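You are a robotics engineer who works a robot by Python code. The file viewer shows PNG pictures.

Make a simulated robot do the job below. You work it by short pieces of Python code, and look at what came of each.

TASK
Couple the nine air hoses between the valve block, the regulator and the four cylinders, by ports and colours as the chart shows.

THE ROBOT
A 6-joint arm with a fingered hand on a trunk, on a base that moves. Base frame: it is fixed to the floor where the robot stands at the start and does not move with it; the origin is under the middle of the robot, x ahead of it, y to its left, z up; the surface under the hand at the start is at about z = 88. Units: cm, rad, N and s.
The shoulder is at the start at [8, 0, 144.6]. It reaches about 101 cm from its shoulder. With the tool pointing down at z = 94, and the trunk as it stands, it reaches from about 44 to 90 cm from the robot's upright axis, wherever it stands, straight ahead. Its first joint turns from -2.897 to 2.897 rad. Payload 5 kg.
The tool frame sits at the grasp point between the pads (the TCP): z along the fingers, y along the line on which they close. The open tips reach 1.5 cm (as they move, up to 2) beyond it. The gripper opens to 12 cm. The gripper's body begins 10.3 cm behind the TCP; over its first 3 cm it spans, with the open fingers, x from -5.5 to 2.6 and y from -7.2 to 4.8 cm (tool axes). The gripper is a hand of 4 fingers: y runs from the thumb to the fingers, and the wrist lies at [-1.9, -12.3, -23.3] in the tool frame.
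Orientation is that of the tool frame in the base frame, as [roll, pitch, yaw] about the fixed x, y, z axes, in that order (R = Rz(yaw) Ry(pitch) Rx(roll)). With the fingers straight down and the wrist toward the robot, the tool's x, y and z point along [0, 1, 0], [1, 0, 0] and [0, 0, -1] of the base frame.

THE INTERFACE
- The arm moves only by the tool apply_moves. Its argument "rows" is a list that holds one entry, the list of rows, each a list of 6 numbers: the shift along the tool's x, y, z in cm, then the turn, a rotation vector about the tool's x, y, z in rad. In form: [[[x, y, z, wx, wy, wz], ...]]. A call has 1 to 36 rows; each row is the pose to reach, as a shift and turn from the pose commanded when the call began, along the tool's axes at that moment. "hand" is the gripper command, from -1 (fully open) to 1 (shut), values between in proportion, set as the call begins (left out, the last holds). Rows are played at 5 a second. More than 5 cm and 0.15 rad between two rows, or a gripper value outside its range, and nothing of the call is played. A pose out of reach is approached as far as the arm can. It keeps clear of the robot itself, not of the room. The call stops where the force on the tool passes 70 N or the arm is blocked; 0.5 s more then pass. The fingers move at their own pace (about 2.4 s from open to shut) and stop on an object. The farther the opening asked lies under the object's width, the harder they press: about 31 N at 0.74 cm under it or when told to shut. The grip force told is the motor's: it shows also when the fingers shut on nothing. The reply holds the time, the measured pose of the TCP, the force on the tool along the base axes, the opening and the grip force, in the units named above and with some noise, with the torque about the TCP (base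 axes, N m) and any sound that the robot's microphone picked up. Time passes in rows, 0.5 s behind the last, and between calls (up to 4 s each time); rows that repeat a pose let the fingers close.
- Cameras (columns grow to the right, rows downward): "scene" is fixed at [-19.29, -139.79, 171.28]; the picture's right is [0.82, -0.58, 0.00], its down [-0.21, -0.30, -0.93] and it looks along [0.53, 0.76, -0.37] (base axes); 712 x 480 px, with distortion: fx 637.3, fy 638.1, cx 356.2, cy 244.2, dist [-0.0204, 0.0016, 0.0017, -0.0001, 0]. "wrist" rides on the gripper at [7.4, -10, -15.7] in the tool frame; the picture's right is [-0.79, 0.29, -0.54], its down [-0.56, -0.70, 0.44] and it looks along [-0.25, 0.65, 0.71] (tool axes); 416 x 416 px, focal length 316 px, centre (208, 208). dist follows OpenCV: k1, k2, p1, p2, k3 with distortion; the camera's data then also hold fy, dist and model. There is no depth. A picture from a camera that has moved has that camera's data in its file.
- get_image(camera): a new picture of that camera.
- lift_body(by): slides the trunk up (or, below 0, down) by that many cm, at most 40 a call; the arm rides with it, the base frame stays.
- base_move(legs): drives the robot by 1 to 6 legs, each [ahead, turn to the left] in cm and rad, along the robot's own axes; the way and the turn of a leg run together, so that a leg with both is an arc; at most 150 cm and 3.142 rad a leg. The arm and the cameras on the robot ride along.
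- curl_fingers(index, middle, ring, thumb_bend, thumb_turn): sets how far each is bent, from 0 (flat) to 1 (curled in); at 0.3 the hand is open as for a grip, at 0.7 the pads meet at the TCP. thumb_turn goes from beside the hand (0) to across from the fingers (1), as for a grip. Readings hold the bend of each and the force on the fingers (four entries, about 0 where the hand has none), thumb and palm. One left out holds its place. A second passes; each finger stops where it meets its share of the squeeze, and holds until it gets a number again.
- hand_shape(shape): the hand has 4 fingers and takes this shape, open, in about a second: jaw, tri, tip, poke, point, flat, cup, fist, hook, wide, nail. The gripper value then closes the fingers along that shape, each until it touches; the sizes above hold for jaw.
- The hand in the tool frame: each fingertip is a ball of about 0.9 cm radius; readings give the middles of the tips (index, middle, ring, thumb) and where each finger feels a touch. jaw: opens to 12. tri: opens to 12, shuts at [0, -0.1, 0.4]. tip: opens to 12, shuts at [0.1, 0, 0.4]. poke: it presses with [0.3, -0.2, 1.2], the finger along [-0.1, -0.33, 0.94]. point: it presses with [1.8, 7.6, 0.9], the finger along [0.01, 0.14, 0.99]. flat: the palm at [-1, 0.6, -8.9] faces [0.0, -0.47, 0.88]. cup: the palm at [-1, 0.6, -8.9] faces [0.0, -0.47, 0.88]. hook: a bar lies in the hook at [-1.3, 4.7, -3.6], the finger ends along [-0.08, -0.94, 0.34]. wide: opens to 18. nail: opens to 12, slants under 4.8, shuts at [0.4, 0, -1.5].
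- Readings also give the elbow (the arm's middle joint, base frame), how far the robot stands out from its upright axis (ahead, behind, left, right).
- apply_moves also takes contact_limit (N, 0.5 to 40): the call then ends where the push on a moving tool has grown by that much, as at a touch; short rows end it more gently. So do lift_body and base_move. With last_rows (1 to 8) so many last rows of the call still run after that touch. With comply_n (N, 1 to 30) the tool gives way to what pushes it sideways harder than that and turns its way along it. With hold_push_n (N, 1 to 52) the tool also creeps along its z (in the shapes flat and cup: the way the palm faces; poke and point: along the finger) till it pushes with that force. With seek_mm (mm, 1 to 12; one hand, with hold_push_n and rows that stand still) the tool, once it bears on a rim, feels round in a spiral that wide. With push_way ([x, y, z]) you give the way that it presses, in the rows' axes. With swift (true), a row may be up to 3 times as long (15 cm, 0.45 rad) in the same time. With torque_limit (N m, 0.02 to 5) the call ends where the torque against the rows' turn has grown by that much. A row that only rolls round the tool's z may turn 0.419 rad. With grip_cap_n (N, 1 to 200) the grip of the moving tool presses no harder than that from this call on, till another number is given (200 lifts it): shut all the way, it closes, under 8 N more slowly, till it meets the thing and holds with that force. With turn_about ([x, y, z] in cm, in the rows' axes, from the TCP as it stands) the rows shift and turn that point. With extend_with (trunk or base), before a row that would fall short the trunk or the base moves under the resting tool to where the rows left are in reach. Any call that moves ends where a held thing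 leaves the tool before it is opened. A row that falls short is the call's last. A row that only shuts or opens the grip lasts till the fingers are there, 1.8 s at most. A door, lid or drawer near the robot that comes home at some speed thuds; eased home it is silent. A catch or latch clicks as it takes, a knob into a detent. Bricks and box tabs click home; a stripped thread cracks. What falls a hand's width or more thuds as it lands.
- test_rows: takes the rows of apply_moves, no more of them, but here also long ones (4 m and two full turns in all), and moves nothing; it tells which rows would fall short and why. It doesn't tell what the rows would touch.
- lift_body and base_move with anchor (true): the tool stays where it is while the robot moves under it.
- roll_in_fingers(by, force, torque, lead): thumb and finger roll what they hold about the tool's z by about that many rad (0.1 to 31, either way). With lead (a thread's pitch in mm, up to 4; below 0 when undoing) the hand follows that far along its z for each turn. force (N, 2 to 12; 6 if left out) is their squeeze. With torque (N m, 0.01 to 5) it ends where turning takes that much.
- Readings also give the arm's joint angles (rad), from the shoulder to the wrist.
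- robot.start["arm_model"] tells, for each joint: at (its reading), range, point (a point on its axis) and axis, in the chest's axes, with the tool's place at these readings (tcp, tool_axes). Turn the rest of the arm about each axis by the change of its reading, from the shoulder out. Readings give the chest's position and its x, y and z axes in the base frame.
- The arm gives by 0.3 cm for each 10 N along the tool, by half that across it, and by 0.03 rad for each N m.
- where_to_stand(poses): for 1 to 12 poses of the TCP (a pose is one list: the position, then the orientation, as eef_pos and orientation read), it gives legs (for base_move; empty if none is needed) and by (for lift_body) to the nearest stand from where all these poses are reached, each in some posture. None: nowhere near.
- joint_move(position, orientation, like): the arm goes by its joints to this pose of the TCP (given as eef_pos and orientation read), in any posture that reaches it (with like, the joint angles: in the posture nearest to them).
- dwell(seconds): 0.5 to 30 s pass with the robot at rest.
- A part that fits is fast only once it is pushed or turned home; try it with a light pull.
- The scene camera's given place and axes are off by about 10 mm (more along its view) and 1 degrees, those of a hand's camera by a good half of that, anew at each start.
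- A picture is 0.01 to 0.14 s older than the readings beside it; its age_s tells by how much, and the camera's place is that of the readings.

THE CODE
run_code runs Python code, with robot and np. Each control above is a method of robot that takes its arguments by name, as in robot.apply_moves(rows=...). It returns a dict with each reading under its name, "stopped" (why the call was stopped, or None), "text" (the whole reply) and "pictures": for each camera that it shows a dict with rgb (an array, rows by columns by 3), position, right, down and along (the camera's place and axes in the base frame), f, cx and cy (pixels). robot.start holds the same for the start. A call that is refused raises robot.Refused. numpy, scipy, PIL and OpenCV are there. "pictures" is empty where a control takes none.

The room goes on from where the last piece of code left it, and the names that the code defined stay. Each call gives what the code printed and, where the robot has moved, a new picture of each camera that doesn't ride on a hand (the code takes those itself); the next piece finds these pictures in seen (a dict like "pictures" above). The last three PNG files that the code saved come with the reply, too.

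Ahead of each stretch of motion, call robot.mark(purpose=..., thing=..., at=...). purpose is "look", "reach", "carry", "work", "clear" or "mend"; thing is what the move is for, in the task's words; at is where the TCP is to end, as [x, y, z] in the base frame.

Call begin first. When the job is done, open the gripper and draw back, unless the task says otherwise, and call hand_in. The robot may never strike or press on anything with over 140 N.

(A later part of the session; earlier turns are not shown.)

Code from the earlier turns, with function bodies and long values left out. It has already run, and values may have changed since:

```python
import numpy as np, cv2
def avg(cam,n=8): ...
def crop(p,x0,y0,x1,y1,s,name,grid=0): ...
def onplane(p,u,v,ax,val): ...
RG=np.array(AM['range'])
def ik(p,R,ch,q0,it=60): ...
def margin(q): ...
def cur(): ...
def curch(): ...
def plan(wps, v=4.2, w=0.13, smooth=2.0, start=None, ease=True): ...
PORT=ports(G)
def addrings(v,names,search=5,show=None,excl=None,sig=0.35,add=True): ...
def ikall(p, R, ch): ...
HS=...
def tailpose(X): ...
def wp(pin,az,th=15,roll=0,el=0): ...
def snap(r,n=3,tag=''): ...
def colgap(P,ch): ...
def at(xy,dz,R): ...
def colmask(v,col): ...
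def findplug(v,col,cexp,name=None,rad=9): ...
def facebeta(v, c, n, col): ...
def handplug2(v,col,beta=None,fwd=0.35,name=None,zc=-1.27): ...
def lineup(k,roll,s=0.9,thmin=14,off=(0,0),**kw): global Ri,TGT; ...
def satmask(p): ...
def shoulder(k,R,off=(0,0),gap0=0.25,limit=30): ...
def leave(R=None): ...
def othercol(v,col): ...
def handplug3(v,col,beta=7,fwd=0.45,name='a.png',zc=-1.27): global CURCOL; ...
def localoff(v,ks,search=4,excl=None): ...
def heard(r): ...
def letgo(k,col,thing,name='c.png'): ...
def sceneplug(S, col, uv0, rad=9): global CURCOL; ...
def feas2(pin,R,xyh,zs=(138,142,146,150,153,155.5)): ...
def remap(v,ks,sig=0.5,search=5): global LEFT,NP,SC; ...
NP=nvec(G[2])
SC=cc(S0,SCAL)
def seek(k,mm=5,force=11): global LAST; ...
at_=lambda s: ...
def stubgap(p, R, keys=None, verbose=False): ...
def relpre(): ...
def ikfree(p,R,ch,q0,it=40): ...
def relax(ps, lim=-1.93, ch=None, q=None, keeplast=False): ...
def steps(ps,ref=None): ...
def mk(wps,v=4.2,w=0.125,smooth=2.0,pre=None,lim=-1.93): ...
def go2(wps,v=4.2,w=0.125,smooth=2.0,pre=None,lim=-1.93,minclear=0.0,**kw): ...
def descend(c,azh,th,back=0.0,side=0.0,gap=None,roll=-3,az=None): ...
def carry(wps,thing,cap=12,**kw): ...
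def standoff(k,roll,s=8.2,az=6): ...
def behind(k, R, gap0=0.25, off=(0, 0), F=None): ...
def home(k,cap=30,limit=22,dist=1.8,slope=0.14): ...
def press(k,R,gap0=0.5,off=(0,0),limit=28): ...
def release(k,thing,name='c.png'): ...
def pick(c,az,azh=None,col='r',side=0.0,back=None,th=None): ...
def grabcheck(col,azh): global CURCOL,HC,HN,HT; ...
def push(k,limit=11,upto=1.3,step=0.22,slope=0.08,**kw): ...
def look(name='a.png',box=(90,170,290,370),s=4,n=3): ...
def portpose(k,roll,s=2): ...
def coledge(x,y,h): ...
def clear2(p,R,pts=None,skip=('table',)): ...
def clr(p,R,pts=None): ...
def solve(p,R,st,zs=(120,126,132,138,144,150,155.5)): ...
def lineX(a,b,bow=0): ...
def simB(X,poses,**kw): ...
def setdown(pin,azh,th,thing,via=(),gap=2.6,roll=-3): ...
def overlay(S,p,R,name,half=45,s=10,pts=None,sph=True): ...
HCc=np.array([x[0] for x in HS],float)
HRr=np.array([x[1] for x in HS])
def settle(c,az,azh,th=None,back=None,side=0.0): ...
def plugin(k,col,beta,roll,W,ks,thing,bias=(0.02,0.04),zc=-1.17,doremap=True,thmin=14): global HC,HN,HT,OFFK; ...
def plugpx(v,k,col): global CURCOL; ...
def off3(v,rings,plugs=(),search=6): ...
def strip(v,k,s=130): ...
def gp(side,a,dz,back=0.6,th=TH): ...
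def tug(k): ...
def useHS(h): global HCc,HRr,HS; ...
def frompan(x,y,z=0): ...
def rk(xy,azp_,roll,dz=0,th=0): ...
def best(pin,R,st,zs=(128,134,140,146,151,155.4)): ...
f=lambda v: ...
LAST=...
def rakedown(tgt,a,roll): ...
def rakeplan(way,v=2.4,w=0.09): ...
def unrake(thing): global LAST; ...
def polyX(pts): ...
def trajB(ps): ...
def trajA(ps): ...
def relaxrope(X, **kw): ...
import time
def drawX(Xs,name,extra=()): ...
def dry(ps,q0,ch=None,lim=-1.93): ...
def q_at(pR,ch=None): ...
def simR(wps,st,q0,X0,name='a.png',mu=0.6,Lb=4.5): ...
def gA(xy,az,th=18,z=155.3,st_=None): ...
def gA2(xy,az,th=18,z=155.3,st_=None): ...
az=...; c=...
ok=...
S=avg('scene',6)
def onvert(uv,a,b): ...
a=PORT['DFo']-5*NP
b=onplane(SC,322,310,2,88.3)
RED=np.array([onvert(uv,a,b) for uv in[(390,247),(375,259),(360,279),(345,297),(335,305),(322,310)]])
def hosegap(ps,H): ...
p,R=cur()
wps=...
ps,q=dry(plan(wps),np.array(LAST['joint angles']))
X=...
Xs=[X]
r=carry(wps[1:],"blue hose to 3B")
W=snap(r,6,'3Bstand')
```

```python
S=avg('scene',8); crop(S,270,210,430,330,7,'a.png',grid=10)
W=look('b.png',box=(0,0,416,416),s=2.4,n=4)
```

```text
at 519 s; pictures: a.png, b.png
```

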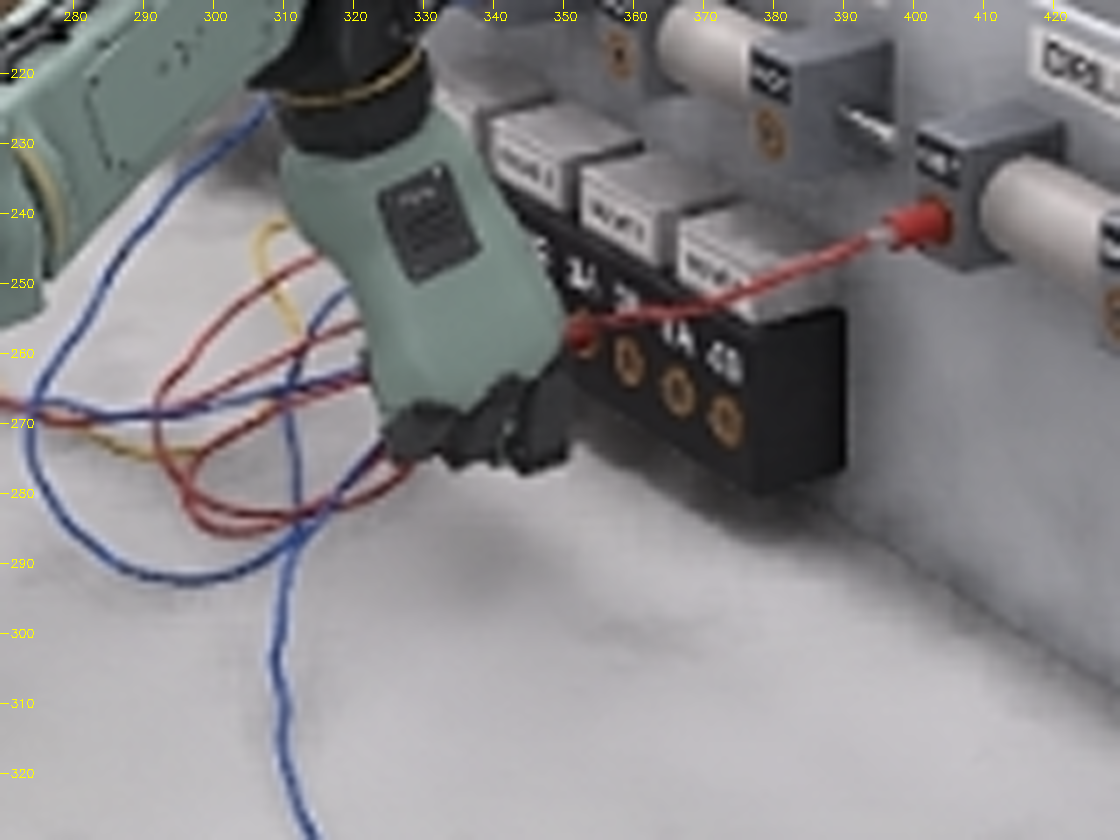

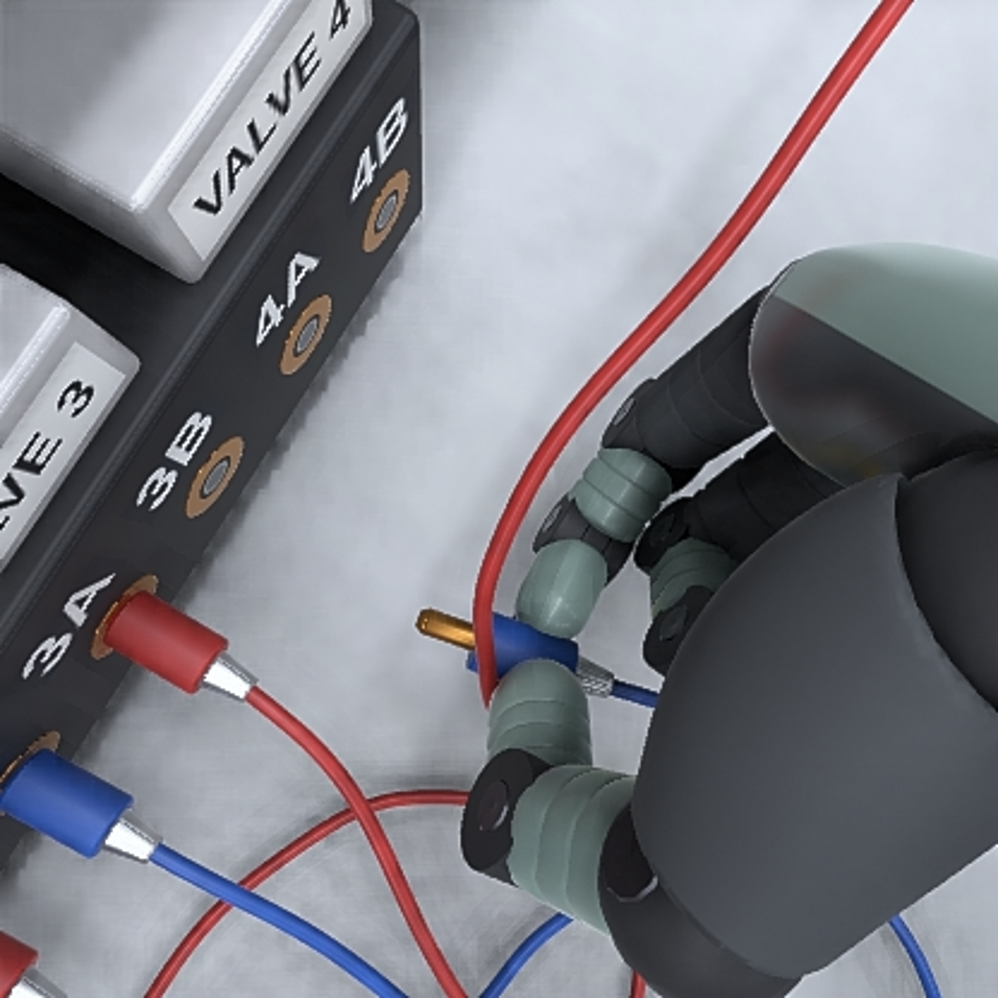

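```python
print(RG.round(2).tolist())
ch=curch(); qn=np.array(LAST['joint angles']); out=[]
import itertools
t0=time.time()
for x,y,z in itertools.product((66,69,72),(0,5,10),(93,97,101)):
    for azp,el,roll in itertools.product((-70,-55,-40,-20),(-50,-35,-20),(-10,10,30,50)):
        p,R=wp([x,y,z],azp,18,roll,el)
        if clr(p,R)[0]<1.0: continue
        s=[a for a in ikall(p,R,ch) if a[1][5]<0]
        if not s: continue
        m,q,P=s[0]; cg=colgap(P,ch); c=clr(p,R,P)[0]; sg=stubgap(p,R)[0][0]
        if m>0.04 and cg>6.5 and c>1: out.append((x,y,z,azp,el,roll,round(m,2),round(cg,1),c,sg))
print(len(out),time.time()-t0)
out.sort(key=lambda o:o[3]*0.6+o[4])
for o in out[:50]: print(o)
```

```text
[[-2.86, 2.86], [-1.15, 2.16], [0.0, 0.0], [0.03, 2.57], [-2.86, 2.86], [-2.01, 2.01], [-3.0, 3.0]]
170 16.809009075164795
(66, 5, 97, -70, -50, 50, np.float64(0.05), 7.3, 13.2, 6.6)
(66, 5, 101, -70, -50, 50, np.float64(0.12), 7.9, 13.3, 8.9)
(66, 10, 93, -70, -50, 30, np.float64(0.04), 14.6, 8.2, 4.5)
(66, 10, 93, -70, -50, 50, np.float64(0.12), 8.6, 13.4, 5.4)
(66, 10, 97, -70, -50, 30, np.float64(0.06), 14.7, 8.2, 7.7)
(66, 10, 97, -70, -50, 50, np.float64(0.19), 8.7, 13.4, 8.6)
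(66, 10, 101, -70, -50, 50, np.float64(0.26), 9.3, 13.6, 8.5)
(69, 5, 97, -70, -50, 50, np.float64(0.05), 10.1, 10.2, 4.6)
(69, 5, 101, -70, -50, 50, np.float64(0.12), 10.7, 10.4, 7.3)
(69, 10, 93, -70, -50, 50, np.float64(0.11), 11.1, 10.4, 3.6)
(69, 10, 97, -70, -50, 30, np.float64(0.05), 15.9, 5.2, 6.2)
(69, 10, 97, -70, -50, 50, np.float64(0.17), 11.2, 10.4, 6.9)
(69, 10, 101, -70, -50, 50, np.float64(0.24), 11.8, 10.6, 7.4)
(72, 5, 97, -70, -50, 50, np.float64(0.04), 12.9, 7.2, 3.4)
(72, 5, 101, -70, -50, 50, np.float64(0.11), 13.6, 7.4, 5.9)
(72, 10, 93, -70, -50, 50, np.float64(0.09), 13.6, 7.4, 2.2)
(72, 10, 97, -70, -50, 30, np.float64(0.05), 17.1, 2.2, 5.0)
(72, 10, 97, -70, -50, 50, np.float64(0.16), 13.8, 7.4, 5.6)
(72, 10, 101, -70, -50, 50, np.float64(0.23), 14.1, 7.8, 5.4)
(66, 0, 93, -55, -50, 50, np.float64(0.1), 10.1, 10.1, -0.2)
(69, 0, 93, -55, -50, 50, np.float64(0.09), 13.1, 7.1, -1.4)
(72, 0, 93, -55, -50, 50, np.float64(0.09), 14.8, 4.2, 0.2)
(66, 0, 101, -70, -35, 50, np.float64(0.07), 6.6, 13.6, 12.0)
(66, 5, 93, -70, -35, 30, np.float64(0.07), 14.0, 9.3, 5.8)
(66, 5, 93, -70, -35, 50, np.float64(0.15), 7.3, 13.4, 7.2)
(66, 5, 97, -70, -35, 50, np.float64(0.2), 7.6, 13.4, 10.0)
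(66, 5, 101, -70, -35, 50, np.float64(0.24), 8.4, 13.5, 12.5)
(66, 10, 93, -70, -35, 30, np.float64(0.15), 14.6, 9.6, 5.0)
(66, 10, 93, -70, -35, 50, np.float64(0.31), 9.6, 13.7, 6.0)
(66, 10, 97, -70, -35, 50, np.float64(0.35), 9.9, 13.7, 9.0)
(66, 10, 101, -70, -35, 50, np.float64(0.31), 10.6, 13.8, 8.1)
(69, 0, 101, -70, -35, 50, np.float64(0.06), 9.5, 10.7, 10.2)
(69, 5, 93, -70, -35, 30, np.float64(0.04), 15.1, 6.3, 4.3)
(69, 5, 93, -70, -35, 50, np.float64(0.13), 9.6, 10.4, 5.7)
(69, 5, 97, -70, -35, 50, np.float64(0.17), 10.0, 10.4, 8.5)
(69, 5, 101, -70, -35, 50, np.float64(0.21), 10.8, 10.5, 10.7)
(69, 10, 93, -70, -35, 30, np.float64(0.14), 15.6, 6.7, 3.3)
(69, 10, 93, -70, -35, 50, np.float64(0.27), 11.5, 10.7, 4.2)
(69, 10, 97, -70, -35, 50, np.float64(0.31), 11.9, 10.7, 7.6)
(69, 10, 101, -70, -35, 50, np.float64(0.29), 12.6, 10.9, 6.8)
(72, 0, 101, -70, -35, 50, np.float64(0.05), 12.3, 7.9, 8.9)
(72, 5, 93, -70, -35, 50, np.float64(0.1), 12.1, 7.4, 4.6)
(72, 5, 97, -70, -35, 50, np.float64(0.14), 12.5, 7.4, 6.1)
(72, 5, 101, -70, -35, 50, np.float64(0.19), 13.3, 7.6, 9.0)
(72, 10, 93, -70, -35, 30, np.float64(0.13), 16.7, 3.8, 2.1)
(72, 10, 93, -70, -35, 50, np.float64(0.23), 13.6, 7.7, 2.8)
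(72, 10, 97, -70, -35, 50, np.float64(0.27), 13.9, 7.7, 5.7)
(72, 10, 101, -70, -35, 50, np.float64(0.27), 14.2, 8.0, 5.0)
(66, 5, 93, -40, -50, 50, np.float64(0.09), 13.7, 6.8, 4.5)
(66, 10, 93, -40, -50, 50, np.float64(0.06), 14.1, 6.4, 5.3)
at 519 s; pictures: none, as the robot has not moved
```

```python
wps=[wp([70.5,6,99],-63,18,50,-47)]
ps,q=dry(plan(wps),qn); print(min(stubgap(*x)[0] for x in ps))
robot.mark(purpose="mend",thing="red hose caught on the blue plug",at=list(wps[-1][0]))
r=go2(wps,w=0.135)
S=avg('scene',8); crop(S,270,210,430,330,7,'a.png',grid=10)
W=look('b.png',box=(0,0,416,416),s=2.4,n=2)
```

```text
lean max 0.0 last 0.0
n 13 err 0.295 margin 0.0 colgap 13.0 clr 3.6 elbow z 114.4 q3max 1.99 steps [0.58 0.13]
(3.9, '3A', 'hose', 'thumb1')
lean max 0.0 last 0.0
check n=13 ikerr=0.295 jointmargin=(np.float64(0.0), 6, 9) maxstep=0.11 clear=(3.5, 'indexD', 'table', 0) q=[-0.37 -0.12  0.    1.99  0.61 -1.79  3.  ]
would fall short: row 10, 11, 12, 13 (row 10: joint 6 at its end (1 is at the shoulder); short by 0.3 cm and 0.052 rad; another posture of the arm reaches the last pose; with extend_with the robot looks for a place from which the rows are in reach)
fingertips at the last pose, as now bent (base frame): [[69.3, 6.0, 98.3], [67.2, 4.1, 103.4], [66.6, 5.4, 105.3], [71.3, 5.6, 99.9]]
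stub (3.9, '3A', 'hose', 'thumb1')
Traceback (most recent call last):
  File "code207", line 5, in <module>
    r=go2(wps,w=0.135)
  File "code101", line 37, in go2
    if not ok or worst[0]<minclear: raise RuntimeError('plan refused')
                                    ^^^^^^^^^^^^^^^^^^^^^^^^^^^^^^^^^^
RuntimeError: plan refused
at 519 s; pictures: scene
```

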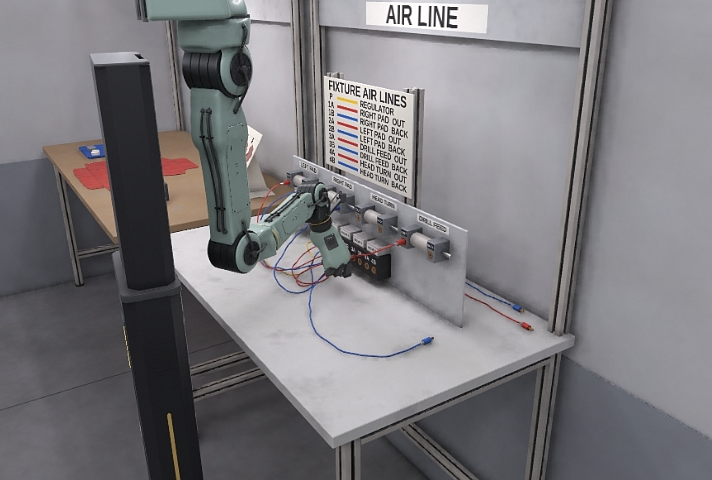

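```python
out=[]
for x,y,z in itertools.product((67,70,73),(-2,2,6),(93,96,99)):
    for azp,el,roll in itertools.product((-55,-45,-35,-20,-5),(-55,-45,-35),(30,45,60)):
        p,R=wp([x,y,z],azp,18,roll,el)
        if clr(p,R)[0]<1.0: continue
        q,e,P=ik(p,R,ch,qn,it=25)
        if e>3e-3: continue
        m=margin(q); cg=colgap(P,ch); c=clr(p,R,P)[0]; sg=stubgap(p,R)[0][0]
        if m>0.04 and cg>6.5 and c>1: out.append((x,y,z,azp,el,roll,round(float(m),2),round(cg,1),c,sg,q[5:].round(2).tolist()))
out.sort(key=lambda o:o[3]*0.5+o[4]); print(len(out))
for o in out[:45]: print(o)
```

```text
180
(67, -2, 93, -55, -55, 60, 0.16, 9.0, 11.8, 3.7, [-1.8, 2.84])
(67, -2, 96, -55, -55, 60, 0.1, 8.9, 11.8, 3.2, [-1.86, 2.9])
(67, 2, 93, -55, -55, 45, 0.07, 13.9, 7.3, 0.2, [-1.93, 2.93])
(67, 2, 93, -55, -55, 60, 0.06, 8.4, 12.0, 2.3, [-1.71, 2.94])
(70, -2, 93, -55, -55, 60, 0.14, 11.9, 8.8, 2.1, [-1.79, 2.86])
(70, -2, 96, -55, -55, 60, 0.08, 11.9, 8.8, 1.6, [-1.86, 2.92])
(70, 2, 93, -55, -55, 45, 0.07, 15.2, 4.5, 1.7, [-1.93, 2.93])
(70, 2, 93, -55, -55, 60, 0.05, 11.4, 9.0, 0.3, [-1.71, 2.95])
(73, -2, 93, -55, -55, 60, 0.13, 14.3, 5.8, 0.2, [-1.78, 2.87])
(73, -2, 96, -55, -55, 60, 0.07, 14.2, 5.8, 1.5, [-1.84, 2.94])
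(73, 2, 93, -55, -55, 45, 0.08, 16.5, 2.0, 2.0, [-1.92, 2.93])
(73, 2, 93, -55, -55, 60, 0.04, 14.0, 6.0, 0.8, [-1.7, 2.96])
(67, -2, 93, -45, -55, 60, 0.09, 11.8, 9.2, 1.8, [-1.92, 2.72])
(67, 2, 93, -45, -55, 60, 0.18, 11.3, 9.3, 0.3, [-1.83, 2.82])
(67, 2, 96, -45, -55, 60, 0.11, 11.2, 8.7, -1.1, [-1.9, 2.88])
(67, 2, 99, -45, -55, 60, 0.05, 11.4, 8.7, 1.2, [-1.96, 2.94])
(67, 6, 93, -45, -55, 45, 0.05, 15.0, 5.2, 4.7, [-1.96, 2.89])
(67, 6, 93, -45, -55, 60, 0.09, 11.2, 9.9, 3.0, [-1.74, 2.91])
(70, -2, 93, -45, -55, 60, 0.1, 14.2, 6.5, 0.2, [-1.9, 2.73])
(70, 2, 93, -45, -55, 60, 0.18, 14.0, 6.5, 0.9, [-1.83, 2.82])
(70, 2, 96, -45, -55, 60, 0.12, 13.9, 5.7, -1.1, [-1.89, 2.89])
(70, 2, 99, -45, -55, 60, 0.05, 14.0, 5.7, -0.1, [-1.95, 2.95])
(70, 6, 93, -45, -55, 45, 0.05, 16.3, 2.7, 3.1, [-1.96, 2.88])
(70, 6, 93, -45, -55, 60, 0.09, 13.9, 7.3, 3.5, [-1.75, 2.91])
(73, -2, 93, -45, -55, 60, 0.12, 15.6, 4.0, -0.0, [-1.89, 2.74])
(73, -2, 96, -45, -55, 60, 0.05, 15.5, 2.8, 0.6, [-1.96, 2.81])
(73, 2, 93, -45, -55, 60, 0.18, 15.3, 4.0, 1.3, [-1.82, 2.82])
(73, 2, 96, -45, -55, 60, 0.11, 15.3, 2.7, 0.2, [-1.88, 2.89])
(73, 2, 99, -45, -55, 60, 0.05, 15.4, 2.7, -1.1, [-1.95, 2.95])
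(73, 6, 93, -45, -55, 60, 0.1, 15.3, 4.9, 3.0, [-1.75, 2.9])
(67, -2, 93, -55, -45, 45, 0.09, 11.9, 8.0, -0.6, [-1.92, 2.86])
(67, -2, 96, -55, -45, 60, 0.1, 6.5, 12.1, 4.1, [-1.76, 2.9])
(67, -2, 99, -55, -45, 60, 0.05, 6.8, 12.2, 6.0, [-1.83, 2.96])
(67, 2, 93, -35, -55, 60, 0.07, 13.9, 6.5, 1.5, [-1.94, 2.69])
(67, 6, 93, -35, -55, 60, 0.14, 13.9, 7.5, 4.4, [-1.86, 2.78])
(67, 6, 96, -35, -55, 60, 0.08, 13.8, 6.5, 3.6, [-1.93, 2.85])
(70, -2, 93, -55, -45, 45, 0.09, 14.3, 5.0, -1.3, [-1.92, 2.87])
(70, -2, 93, -55, -45, 60, 0.14, 9.4, 9.1, 0.8, [-1.69, 2.87])
(70, -2, 96, -55, -45, 60, 0.08, 9.5, 9.1, 2.1, [-1.76, 2.92])
(70, 2, 93, -35, -55, 60, 0.07, 15.2, 3.9, 1.8, [-1.93, 2.69])
(70, 6, 93, -35, -55, 60, 0.14, 15.2, 4.9, 3.6, [-1.86, 2.78])
(70, 6, 96, -35, -55, 60, 0.08, 15.1, 3.6, 3.9, [-1.93, 2.84])
(73, -2, 93, -55, -45, 45, 0.09, 15.6, 2.0, -1.0, [-1.91, 2.87])
(73, -2, 93, -55, -45, 60, 0.12, 12.4, 6.1, 0.3, [-1.69, 2.88])
(73, -2, 96, -55, -45, 60, 0.07, 12.5, 6.1, 0.7, [-1.76, 2.93])
at 519 s; pictures: none, as the robot has not moved
```

```python
wps=[wp([70,4.5,95.5],-43,18,60,-55)]
ps,q=dry(plan(wps),qn); print(min(stubgap(*x)[0] for x in ps),q, ps[-1][0]+ps[-1][1]@[7.4,-10,-15.7])
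robot.mark(purpose="mend",thing="red hose caught on the blue plug",at=list(wps[-1][0]))
r=go2(wps,w=0.135)
S=avg('scene',8); crop(S,270,210,430,330,7,'a.png',grid=10)
W=look('b.png',box=(0,0,416,416),s=2.4,n=2)
```

```text
lean max 0.0 last 0.0
n 13 err 0.0 margin 0.1 colgap 14.1 clr 0.9 elbow z 114.4 q3max 1.87 steps [0.43 0.12]
(1.5, 'DFo', 'hose', 'cam') [-0.2  -0.07  0.    1.77  0.77 -1.86  2.9 ] [ 74.59 -11.98 103.06]
lean max 0.0 last 0.0
check n=12 ikerr=0.000 jointmargin=(np.float64(0.1), 6, 11) maxstep=0.09 clear=(0.8, 'cam', 'HTb', 5) q=[-0.2  -0.07  0.    1.77  0.77 -1.86  2.9 ]
stub (1.5, 'DFo', 'hose', 'cam')
t 521.3 pos [70.17, 5.61, 94.97] F [-0.5, 0.1, 0.1] M [0.01, -0.02, 0.02] gap 0.62 grip 12.5 chestz 155.28 stopped: None | touch: [[0.4, 0.35, -1.23], -, -, [0.35, -0.78, -1.27]] ; joints allow a turn about the tool's z of: [0.175, -1.047]
at 521 s; pictures: scene, a.png, b.png
```

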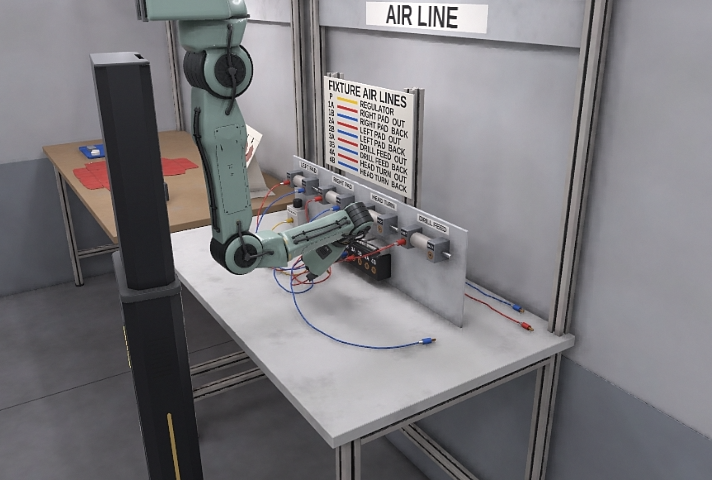

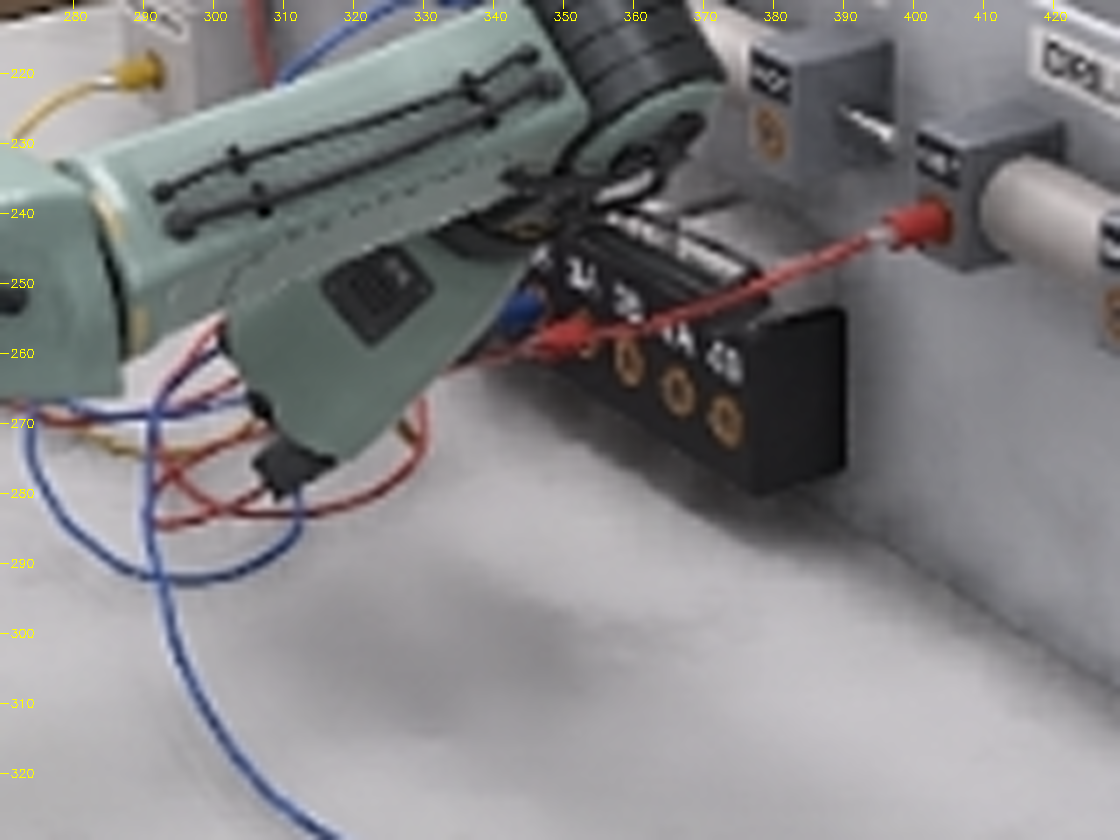

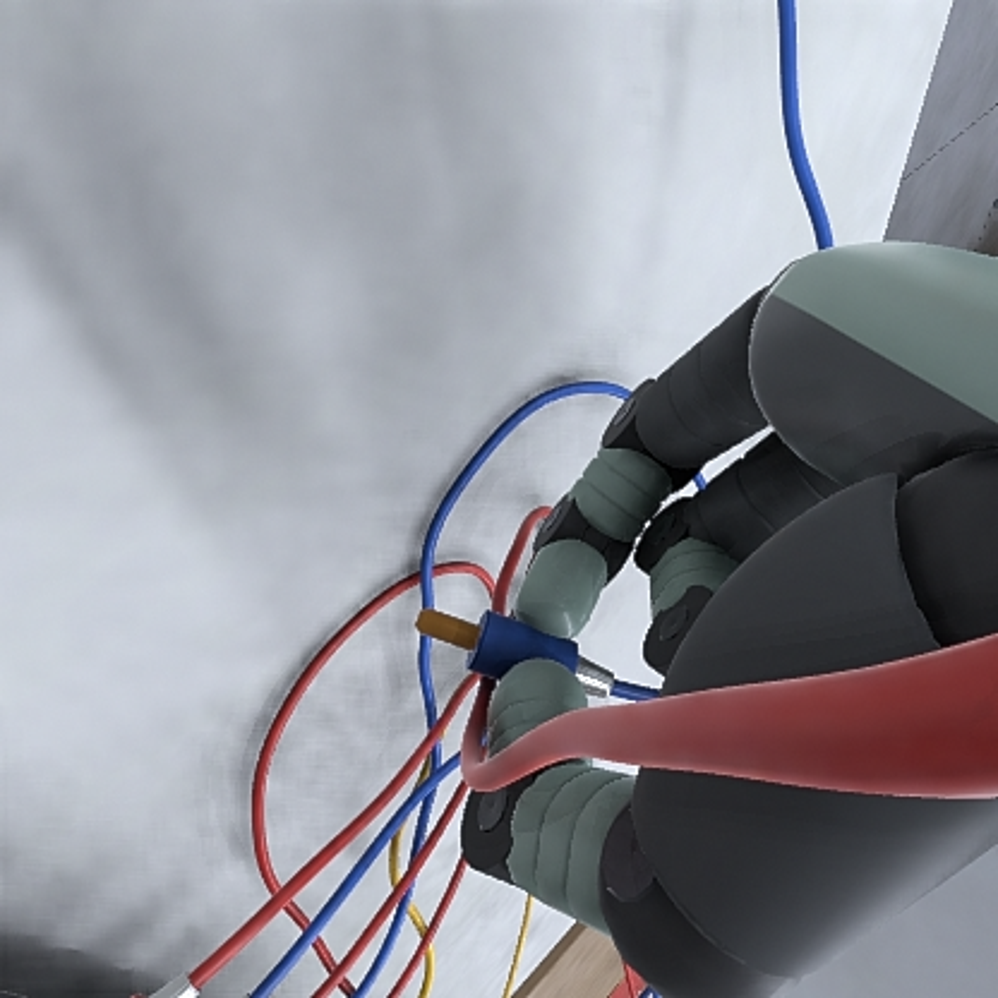

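```python
qn=np.array(LAST['joint angles']); best_=[]
for z in(101,103):
  for azp,el,roll in itertools.product((-45,-38,-30),(-50,-43,-35),(55,65,75)):
    for x,y in((70,5),(70,2),(72,5)):
        p,R=wp([x,y,z],azp,18,roll,el); q,e,P=ik(p,R,ch,qn,it=25)
        if e<3e-3 and margin(q)>0.06 and clr(p,R,P)[0]>1.5: best_.append((el+0.4*azp,x,y,z,azp,el,roll,round(float(margin(q)),2),clr(p,R,P)[0],round(colgap(P,ch),1),stubgap(p,R)[0]))
best_.sort()
for b in best_[:14]: print(b)
```

```text
(-65.2, 70, 2, 101, -38, -50, 75, 0.12, 8.7, 9.9, (2.1, 'DFo', 'hose', 'cam'))
(-65.2, 70, 2, 103, -38, -50, 75, 0.08, 8.7, 10.2, (3.8, 'DFo', 'hose', 'cam'))
(-62.0, 70, 2, 101, -30, -50, 75, 0.09, 6.1, 12.4, (1.0, 'DFo', 'hose', 'cam'))
(-62.0, 70, 5, 101, -30, -50, 75, 0.16, 6.4, 12.2, (2.5, 'DFo', 'hose', 'cam'))
(-62.0, 70, 5, 103, -30, -50, 75, 0.11, 6.4, 12.5, (3.7, 'DFo', 'hose', 'cam'))
(-62.0, 72, 5, 101, -30, -50, 75, 0.15, 4.5, 14.0, (2.0, 'DFo', 'hose', 'cam'))
(-62.0, 72, 5, 103, -30, -50, 75, 0.11, 4.5, 14.1, (3.3, 'DFo', 'hose', 'cam'))
(-61.0, 70, 2, 101, -45, -43, 75, 0.07, 10.4, 6.2, (5.2, 'DFo', 'hose', 'cam'))
(-58.2, 70, 2, 101, -38, -43, 65, 0.11, 6.8, 11.8, (4.2, 'DFo', 'hose', 'cam'))
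(-58.2, 70, 2, 101, -38, -43, 75, 0.17, 9.5, 8.2, (3.8, 'DFo', 'hose', 'cam'))
(-58.2, 70, 2, 103, -38, -43, 65, 0.07, 7.3, 12.3, (6.0, 'DFo', 'hose', 'cam'))
(-58.2, 70, 2, 103, -38, -43, 75, 0.13, 9.7, 8.5, (5.5, 'DFo', 'hose', 'cam'))
(-58.2, 70, 5, 101, -38, -43, 65, 0.07, 7.5, 11.9, (5.7, 'DFo', 'hose', 'cam'))
(-58.2, 70, 5, 101, -38, -43, 75, 0.09, 9.8, 8.2, (4.8, 'DFo', 'hose', 'cam'))
at 521 s; pictures: none, as the robot has not moved
```

```python
wps=[wp([70.8,4,102.5],-36,18,70,-46)]
robot.mark(purpose="mend",thing="red hose caught on the hand",at=list(wps[-1][0]))
r=go2(wps,v=2,contact_limit=6,lim=-1.96)
S=avg('scene',8); crop(S,270,210,430,330,7,'a.png',grid=10)
W=look('b.png',box=(0,0,416,416),s=2.4,n=2)
```

```text
lean max 0.0 last 0.0
check n=5 ikerr=0.000 jointmargin=(np.float64(0.09), 6, 1) maxstep=0.07 clear=(5.5, 'cam', 'DFo', 0) q=[-0.19 -0.13  0.    2.03  0.76 -1.86  2.92]
stub (1.1, 'DFo', 'hose', 'cam')
t 524.8 pos [70.94, 5.22, 101.84] F [0.5, 0.7, -0.6] M [-0.03, -0.01, 0.0] gap 0.62 grip 12.4 chestz 155.27 stopped: None | touch: [[0.36, 0.36, -1.19], -, -, [0.38, -0.82, -1.3]] ; joints allow a turn about the tool's z of: [0.0, -0.698]
at 525 s; pictures: scene, a.png, b.png
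```

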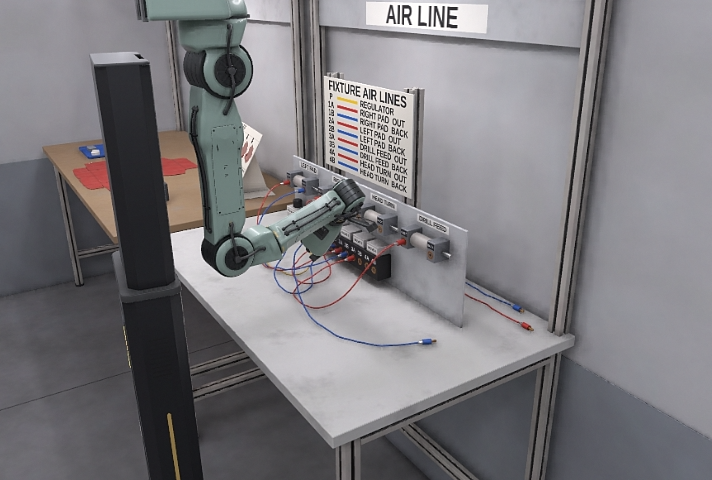

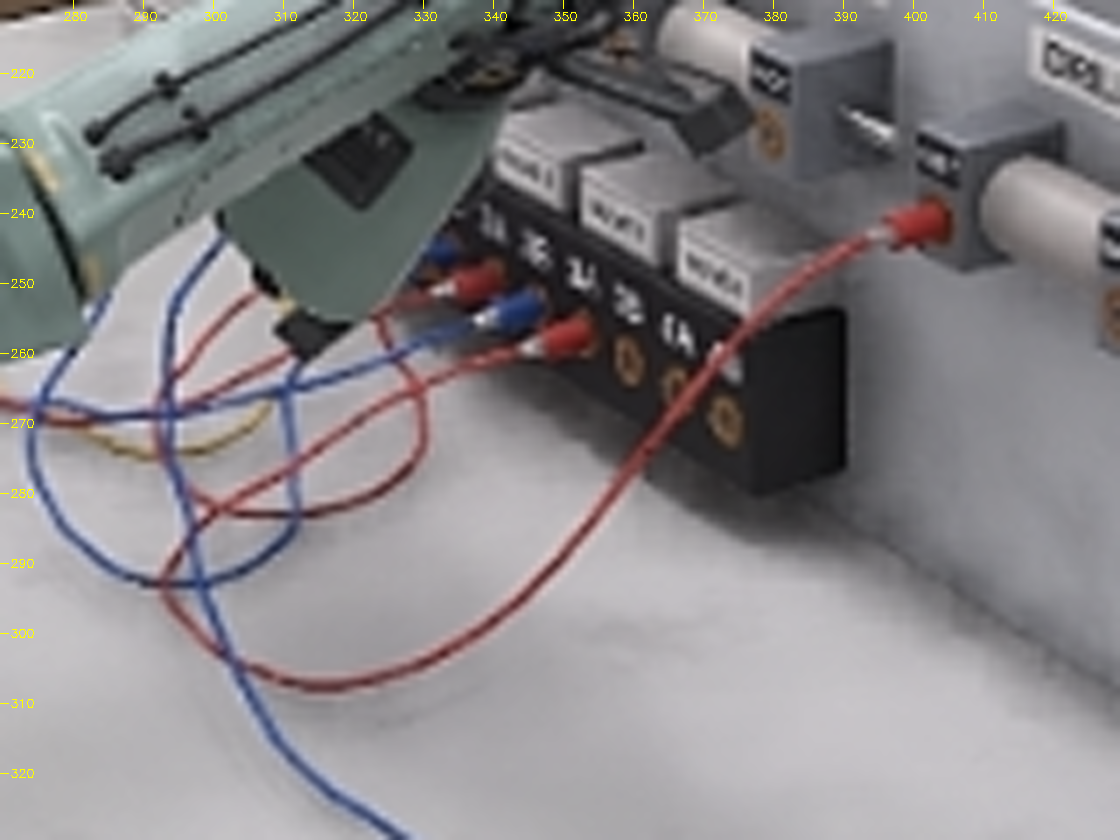

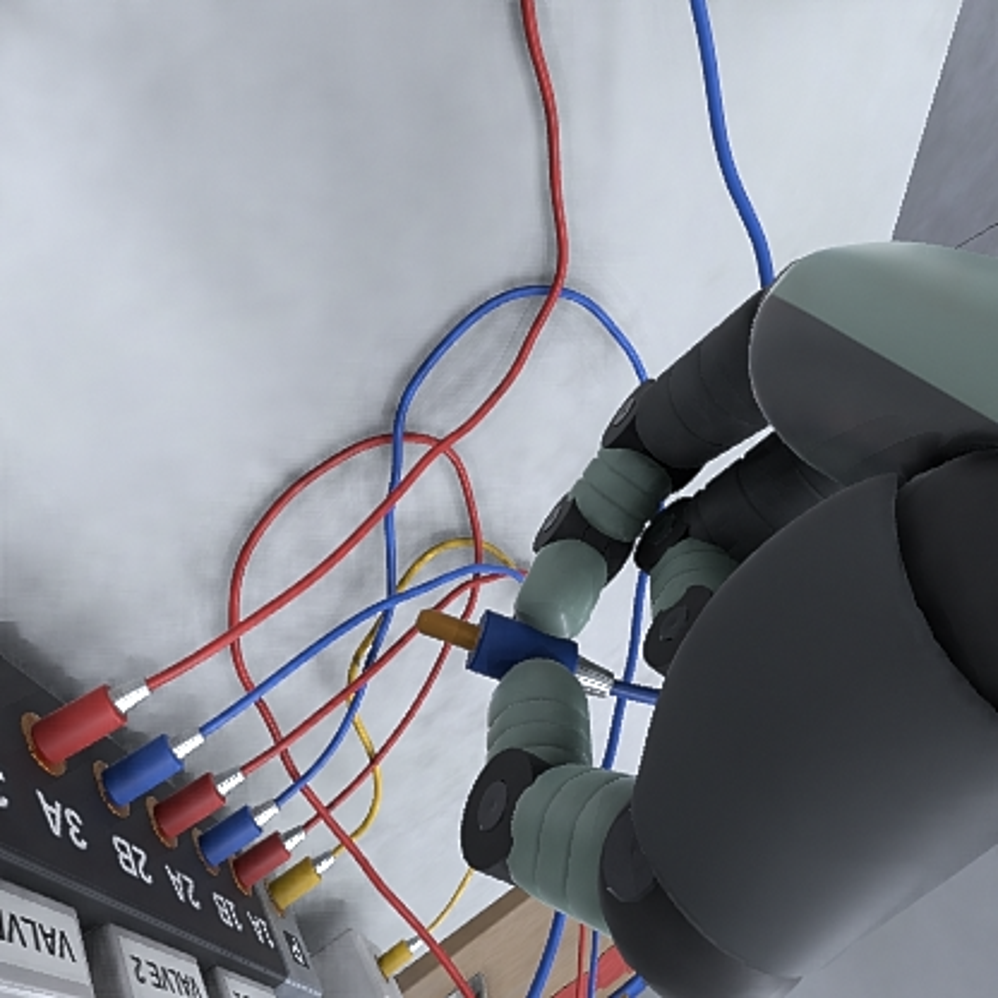

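```python
wps=[wp([71,5,100],-10,17,42,-10),standoff('3B',33,az=3)]
qn=np.array(LAST['joint angles']); ps,q=dry(plan(wps),qn)
robot.mark(purpose="carry",thing="blue hose to 3B",at=list(wps[-1][0]))
r=go2(wps,minclear=1.0)
W=snap(r,6,'3Bstand'); CURCOL='b'; handplug3(W,'b',6,zc=-1.17)
addrings(W,['3B','4A','4B'],show='b.png',add=False)
```

```text
lean max 0.0 last 0.0
n 12 err 0.0 margin 0.08 colgap 12.7 clr 5.0 elbow z 114.4 q3max 2.07 steps [2.12 0.13]
lean max 0.0 last 0.0
check n=13 ikerr=0.000 jointmargin=(np.float64(0.08), 5, 3) maxstep=0.09 clear=(3.8, 'indexD', 'table', 12) q=[-0.66 -0.08  0.    1.88 -0.17 -1.63  2.11]
stub (3.9, '3A', 'hose', 'thumb1')
t 527.8 pos [74.88, 5.43, 93.36] F [-0.3, 0.2, 0.4] M [0.02, -0.02, 0.01] gap 0.62 grip 12.1 chestz 155.28 stopped: None | touch: [[0.46, 0.45, -1.2], -, -, [0.42, -0.8, -1.33]] ; joints allow a turn about the tool's z of: [1.222, -0.698]
in hand: beta 6 centre [ 0.74 -0.33 -1.08] theta 17.5 yaw -3.8 tip [ 3.09 -0.5  -0.34] err 0.144
3B [ 92.55 203.23] d [-1.36  0.8 ] amp [0.81] e 0.158 1.0
4A [129.26 145.14] d [-1.3   0.74] amp [0.8] e 0.154 1.0
4B [161.2   94.48] d [-1.34  0.72] amp [0.79] e 0.148 1.0
at 528 s; pictures: scene, a.png, b.png
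```

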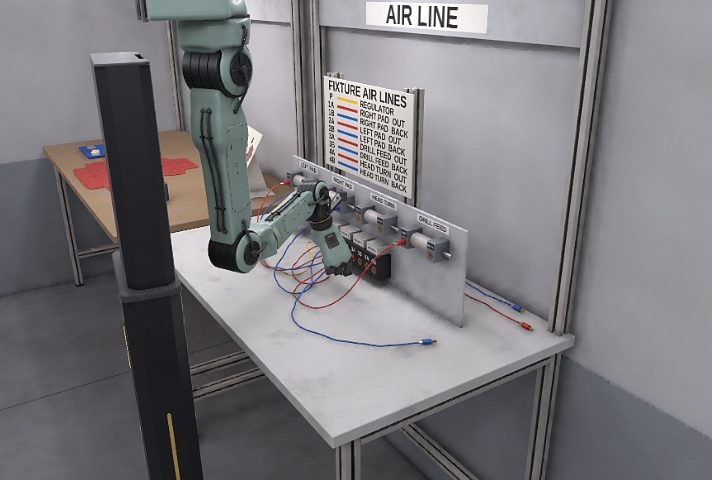

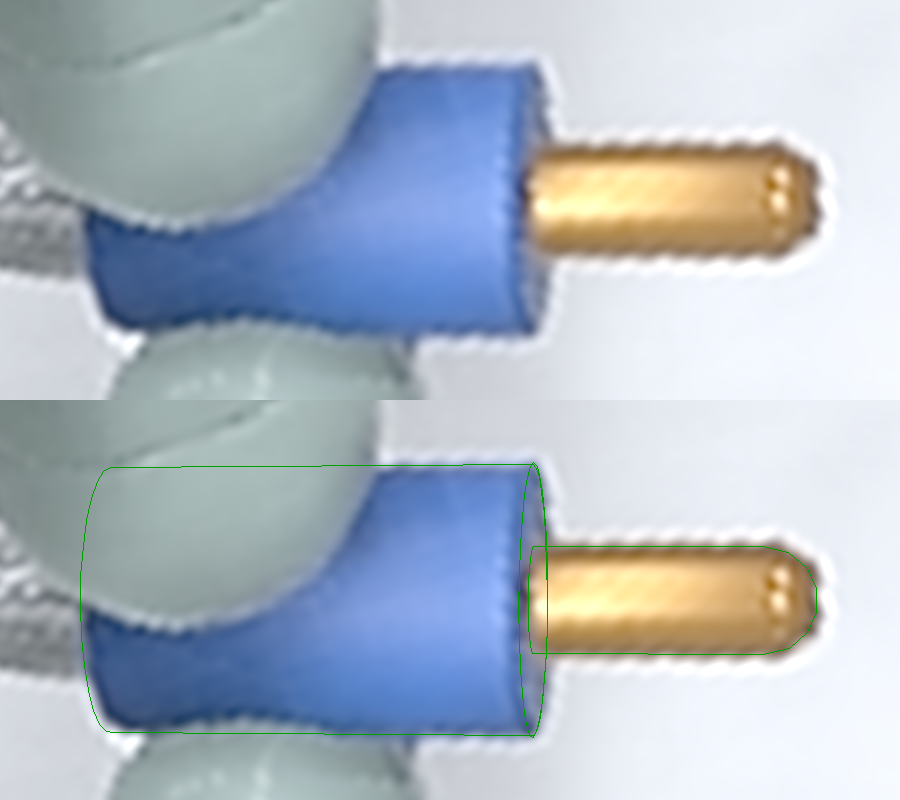

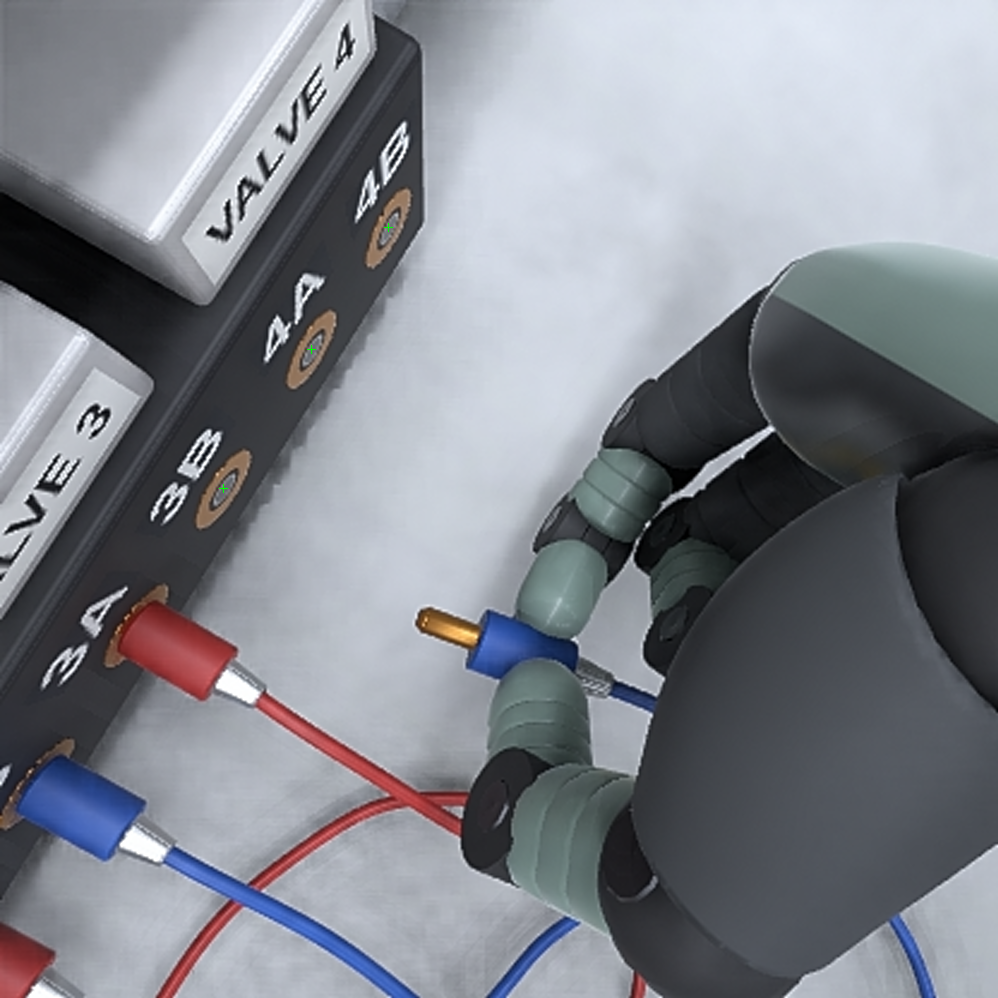

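```python
ok=plugin('3B','b',8,33,W,['3B','4A'],"blue hose to 3B",bias=(0,0.15),doremap=False); print(ok)
W2=look('b.png')
```

```text
in hand: beta 8 centre [ 0.75 -0.34 -1.09] theta 15.8 yaw -4.8 tip [ 3.11 -0.54 -0.42] err 0.146
3B px [-1.35  0.8 ] amp [0.81] 0.16
4A px [-1.28  0.75] amp [0.81] 0.16
local offset (in,left,up) 0.04 0.07 -0.01
check n=4 ikerr=0.000 jointmargin=(np.float64(0.34), 5, 1) maxstep=0.09 clear=(0.3, 'thumb1', 'valve', 3) q=[-0.6   0.1   0.    1.66 -0.16 -1.65  2.21]
t 528.9 pos [79.35, 5.42, 92.33] F [-0.1, 0.2, -0.5] M [-0.05, 0.0, 0.0] gap 0.45 grip 12.9 chestz 155.25 stopped: None | touch: [[0.48, 0.39, -1.13], -, -, [0.37, -0.95, -1.35]] ; joints allow a turn about the tool's z of: [1.047, -1.571]
3B tip-port (in, left, up) [-0.99  0.04  0.21] dir [ 1.   -0.    0.01]
t 531.0 pos [81.24, 5.28, 92.54] F [-5.5, -1.1, -0.3] M [0.01, -0.04, -0.08] gap 0.43 grip 15.3 chestz 155.24 stopped: None | touch: [[0.43, 0.38, -1.07], -, -, [0.25, -0.83, -1.28]] ; joints allow a turn about the tool's z of: [1.047, -1.571]
3B tip-port (in, left, up) [1.03 0.06 0.21] dir [ 1.    0.   -0.01]
[15.7, 0.0, 0.0, 0.0, 12.6, 0.0] [0.63, 1.09, -1.43] [0.18, -1.4, -1.74]
t 532.7 pos [81.89, 5.19, 92.48] F [-16.9, 1.4, -0.2] M [-0.04, -0.19, -0.06] gap 0.39 grip 29.7 chestz 155.34 stopped: None | touch: [[0.21, 0.42, -0.96], -, -, [0.31, -0.84, -1.1]] ; joints allow a turn about the tool's z of: [1.047, -1.571] ; heard: snap
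3B tip-port (in, left, up) [ 1.73 -0.02  0.27] dir [ 1.    0.   -0.01]
[29.8, 0.1, 0.0, 0.0, 26.5, 0.1] [0.5, 1.07, -1.41] [0.13, -1.39, -1.69] SNAP
t 533.9 pos [81.74, 5.27, 92.51] F [4.6, 0.1, -0.4] M [0.0, 0.03, 0.06] gap 0.35 grip 22.1 chestz 155.35 stopped: None | touch: [[0.29, 0.42, -1.1], -, -, [0.3, -0.73, -1.22]] ; joints allow a turn about the tool's z of: [1.047, -1.571]
3B tip-port (in, left, up) [1.49 0.01 0.16] dir [ 1.  0. -0.]
pull 4.6
True
at 534 s; pictures: scene, a.png, b.png
```

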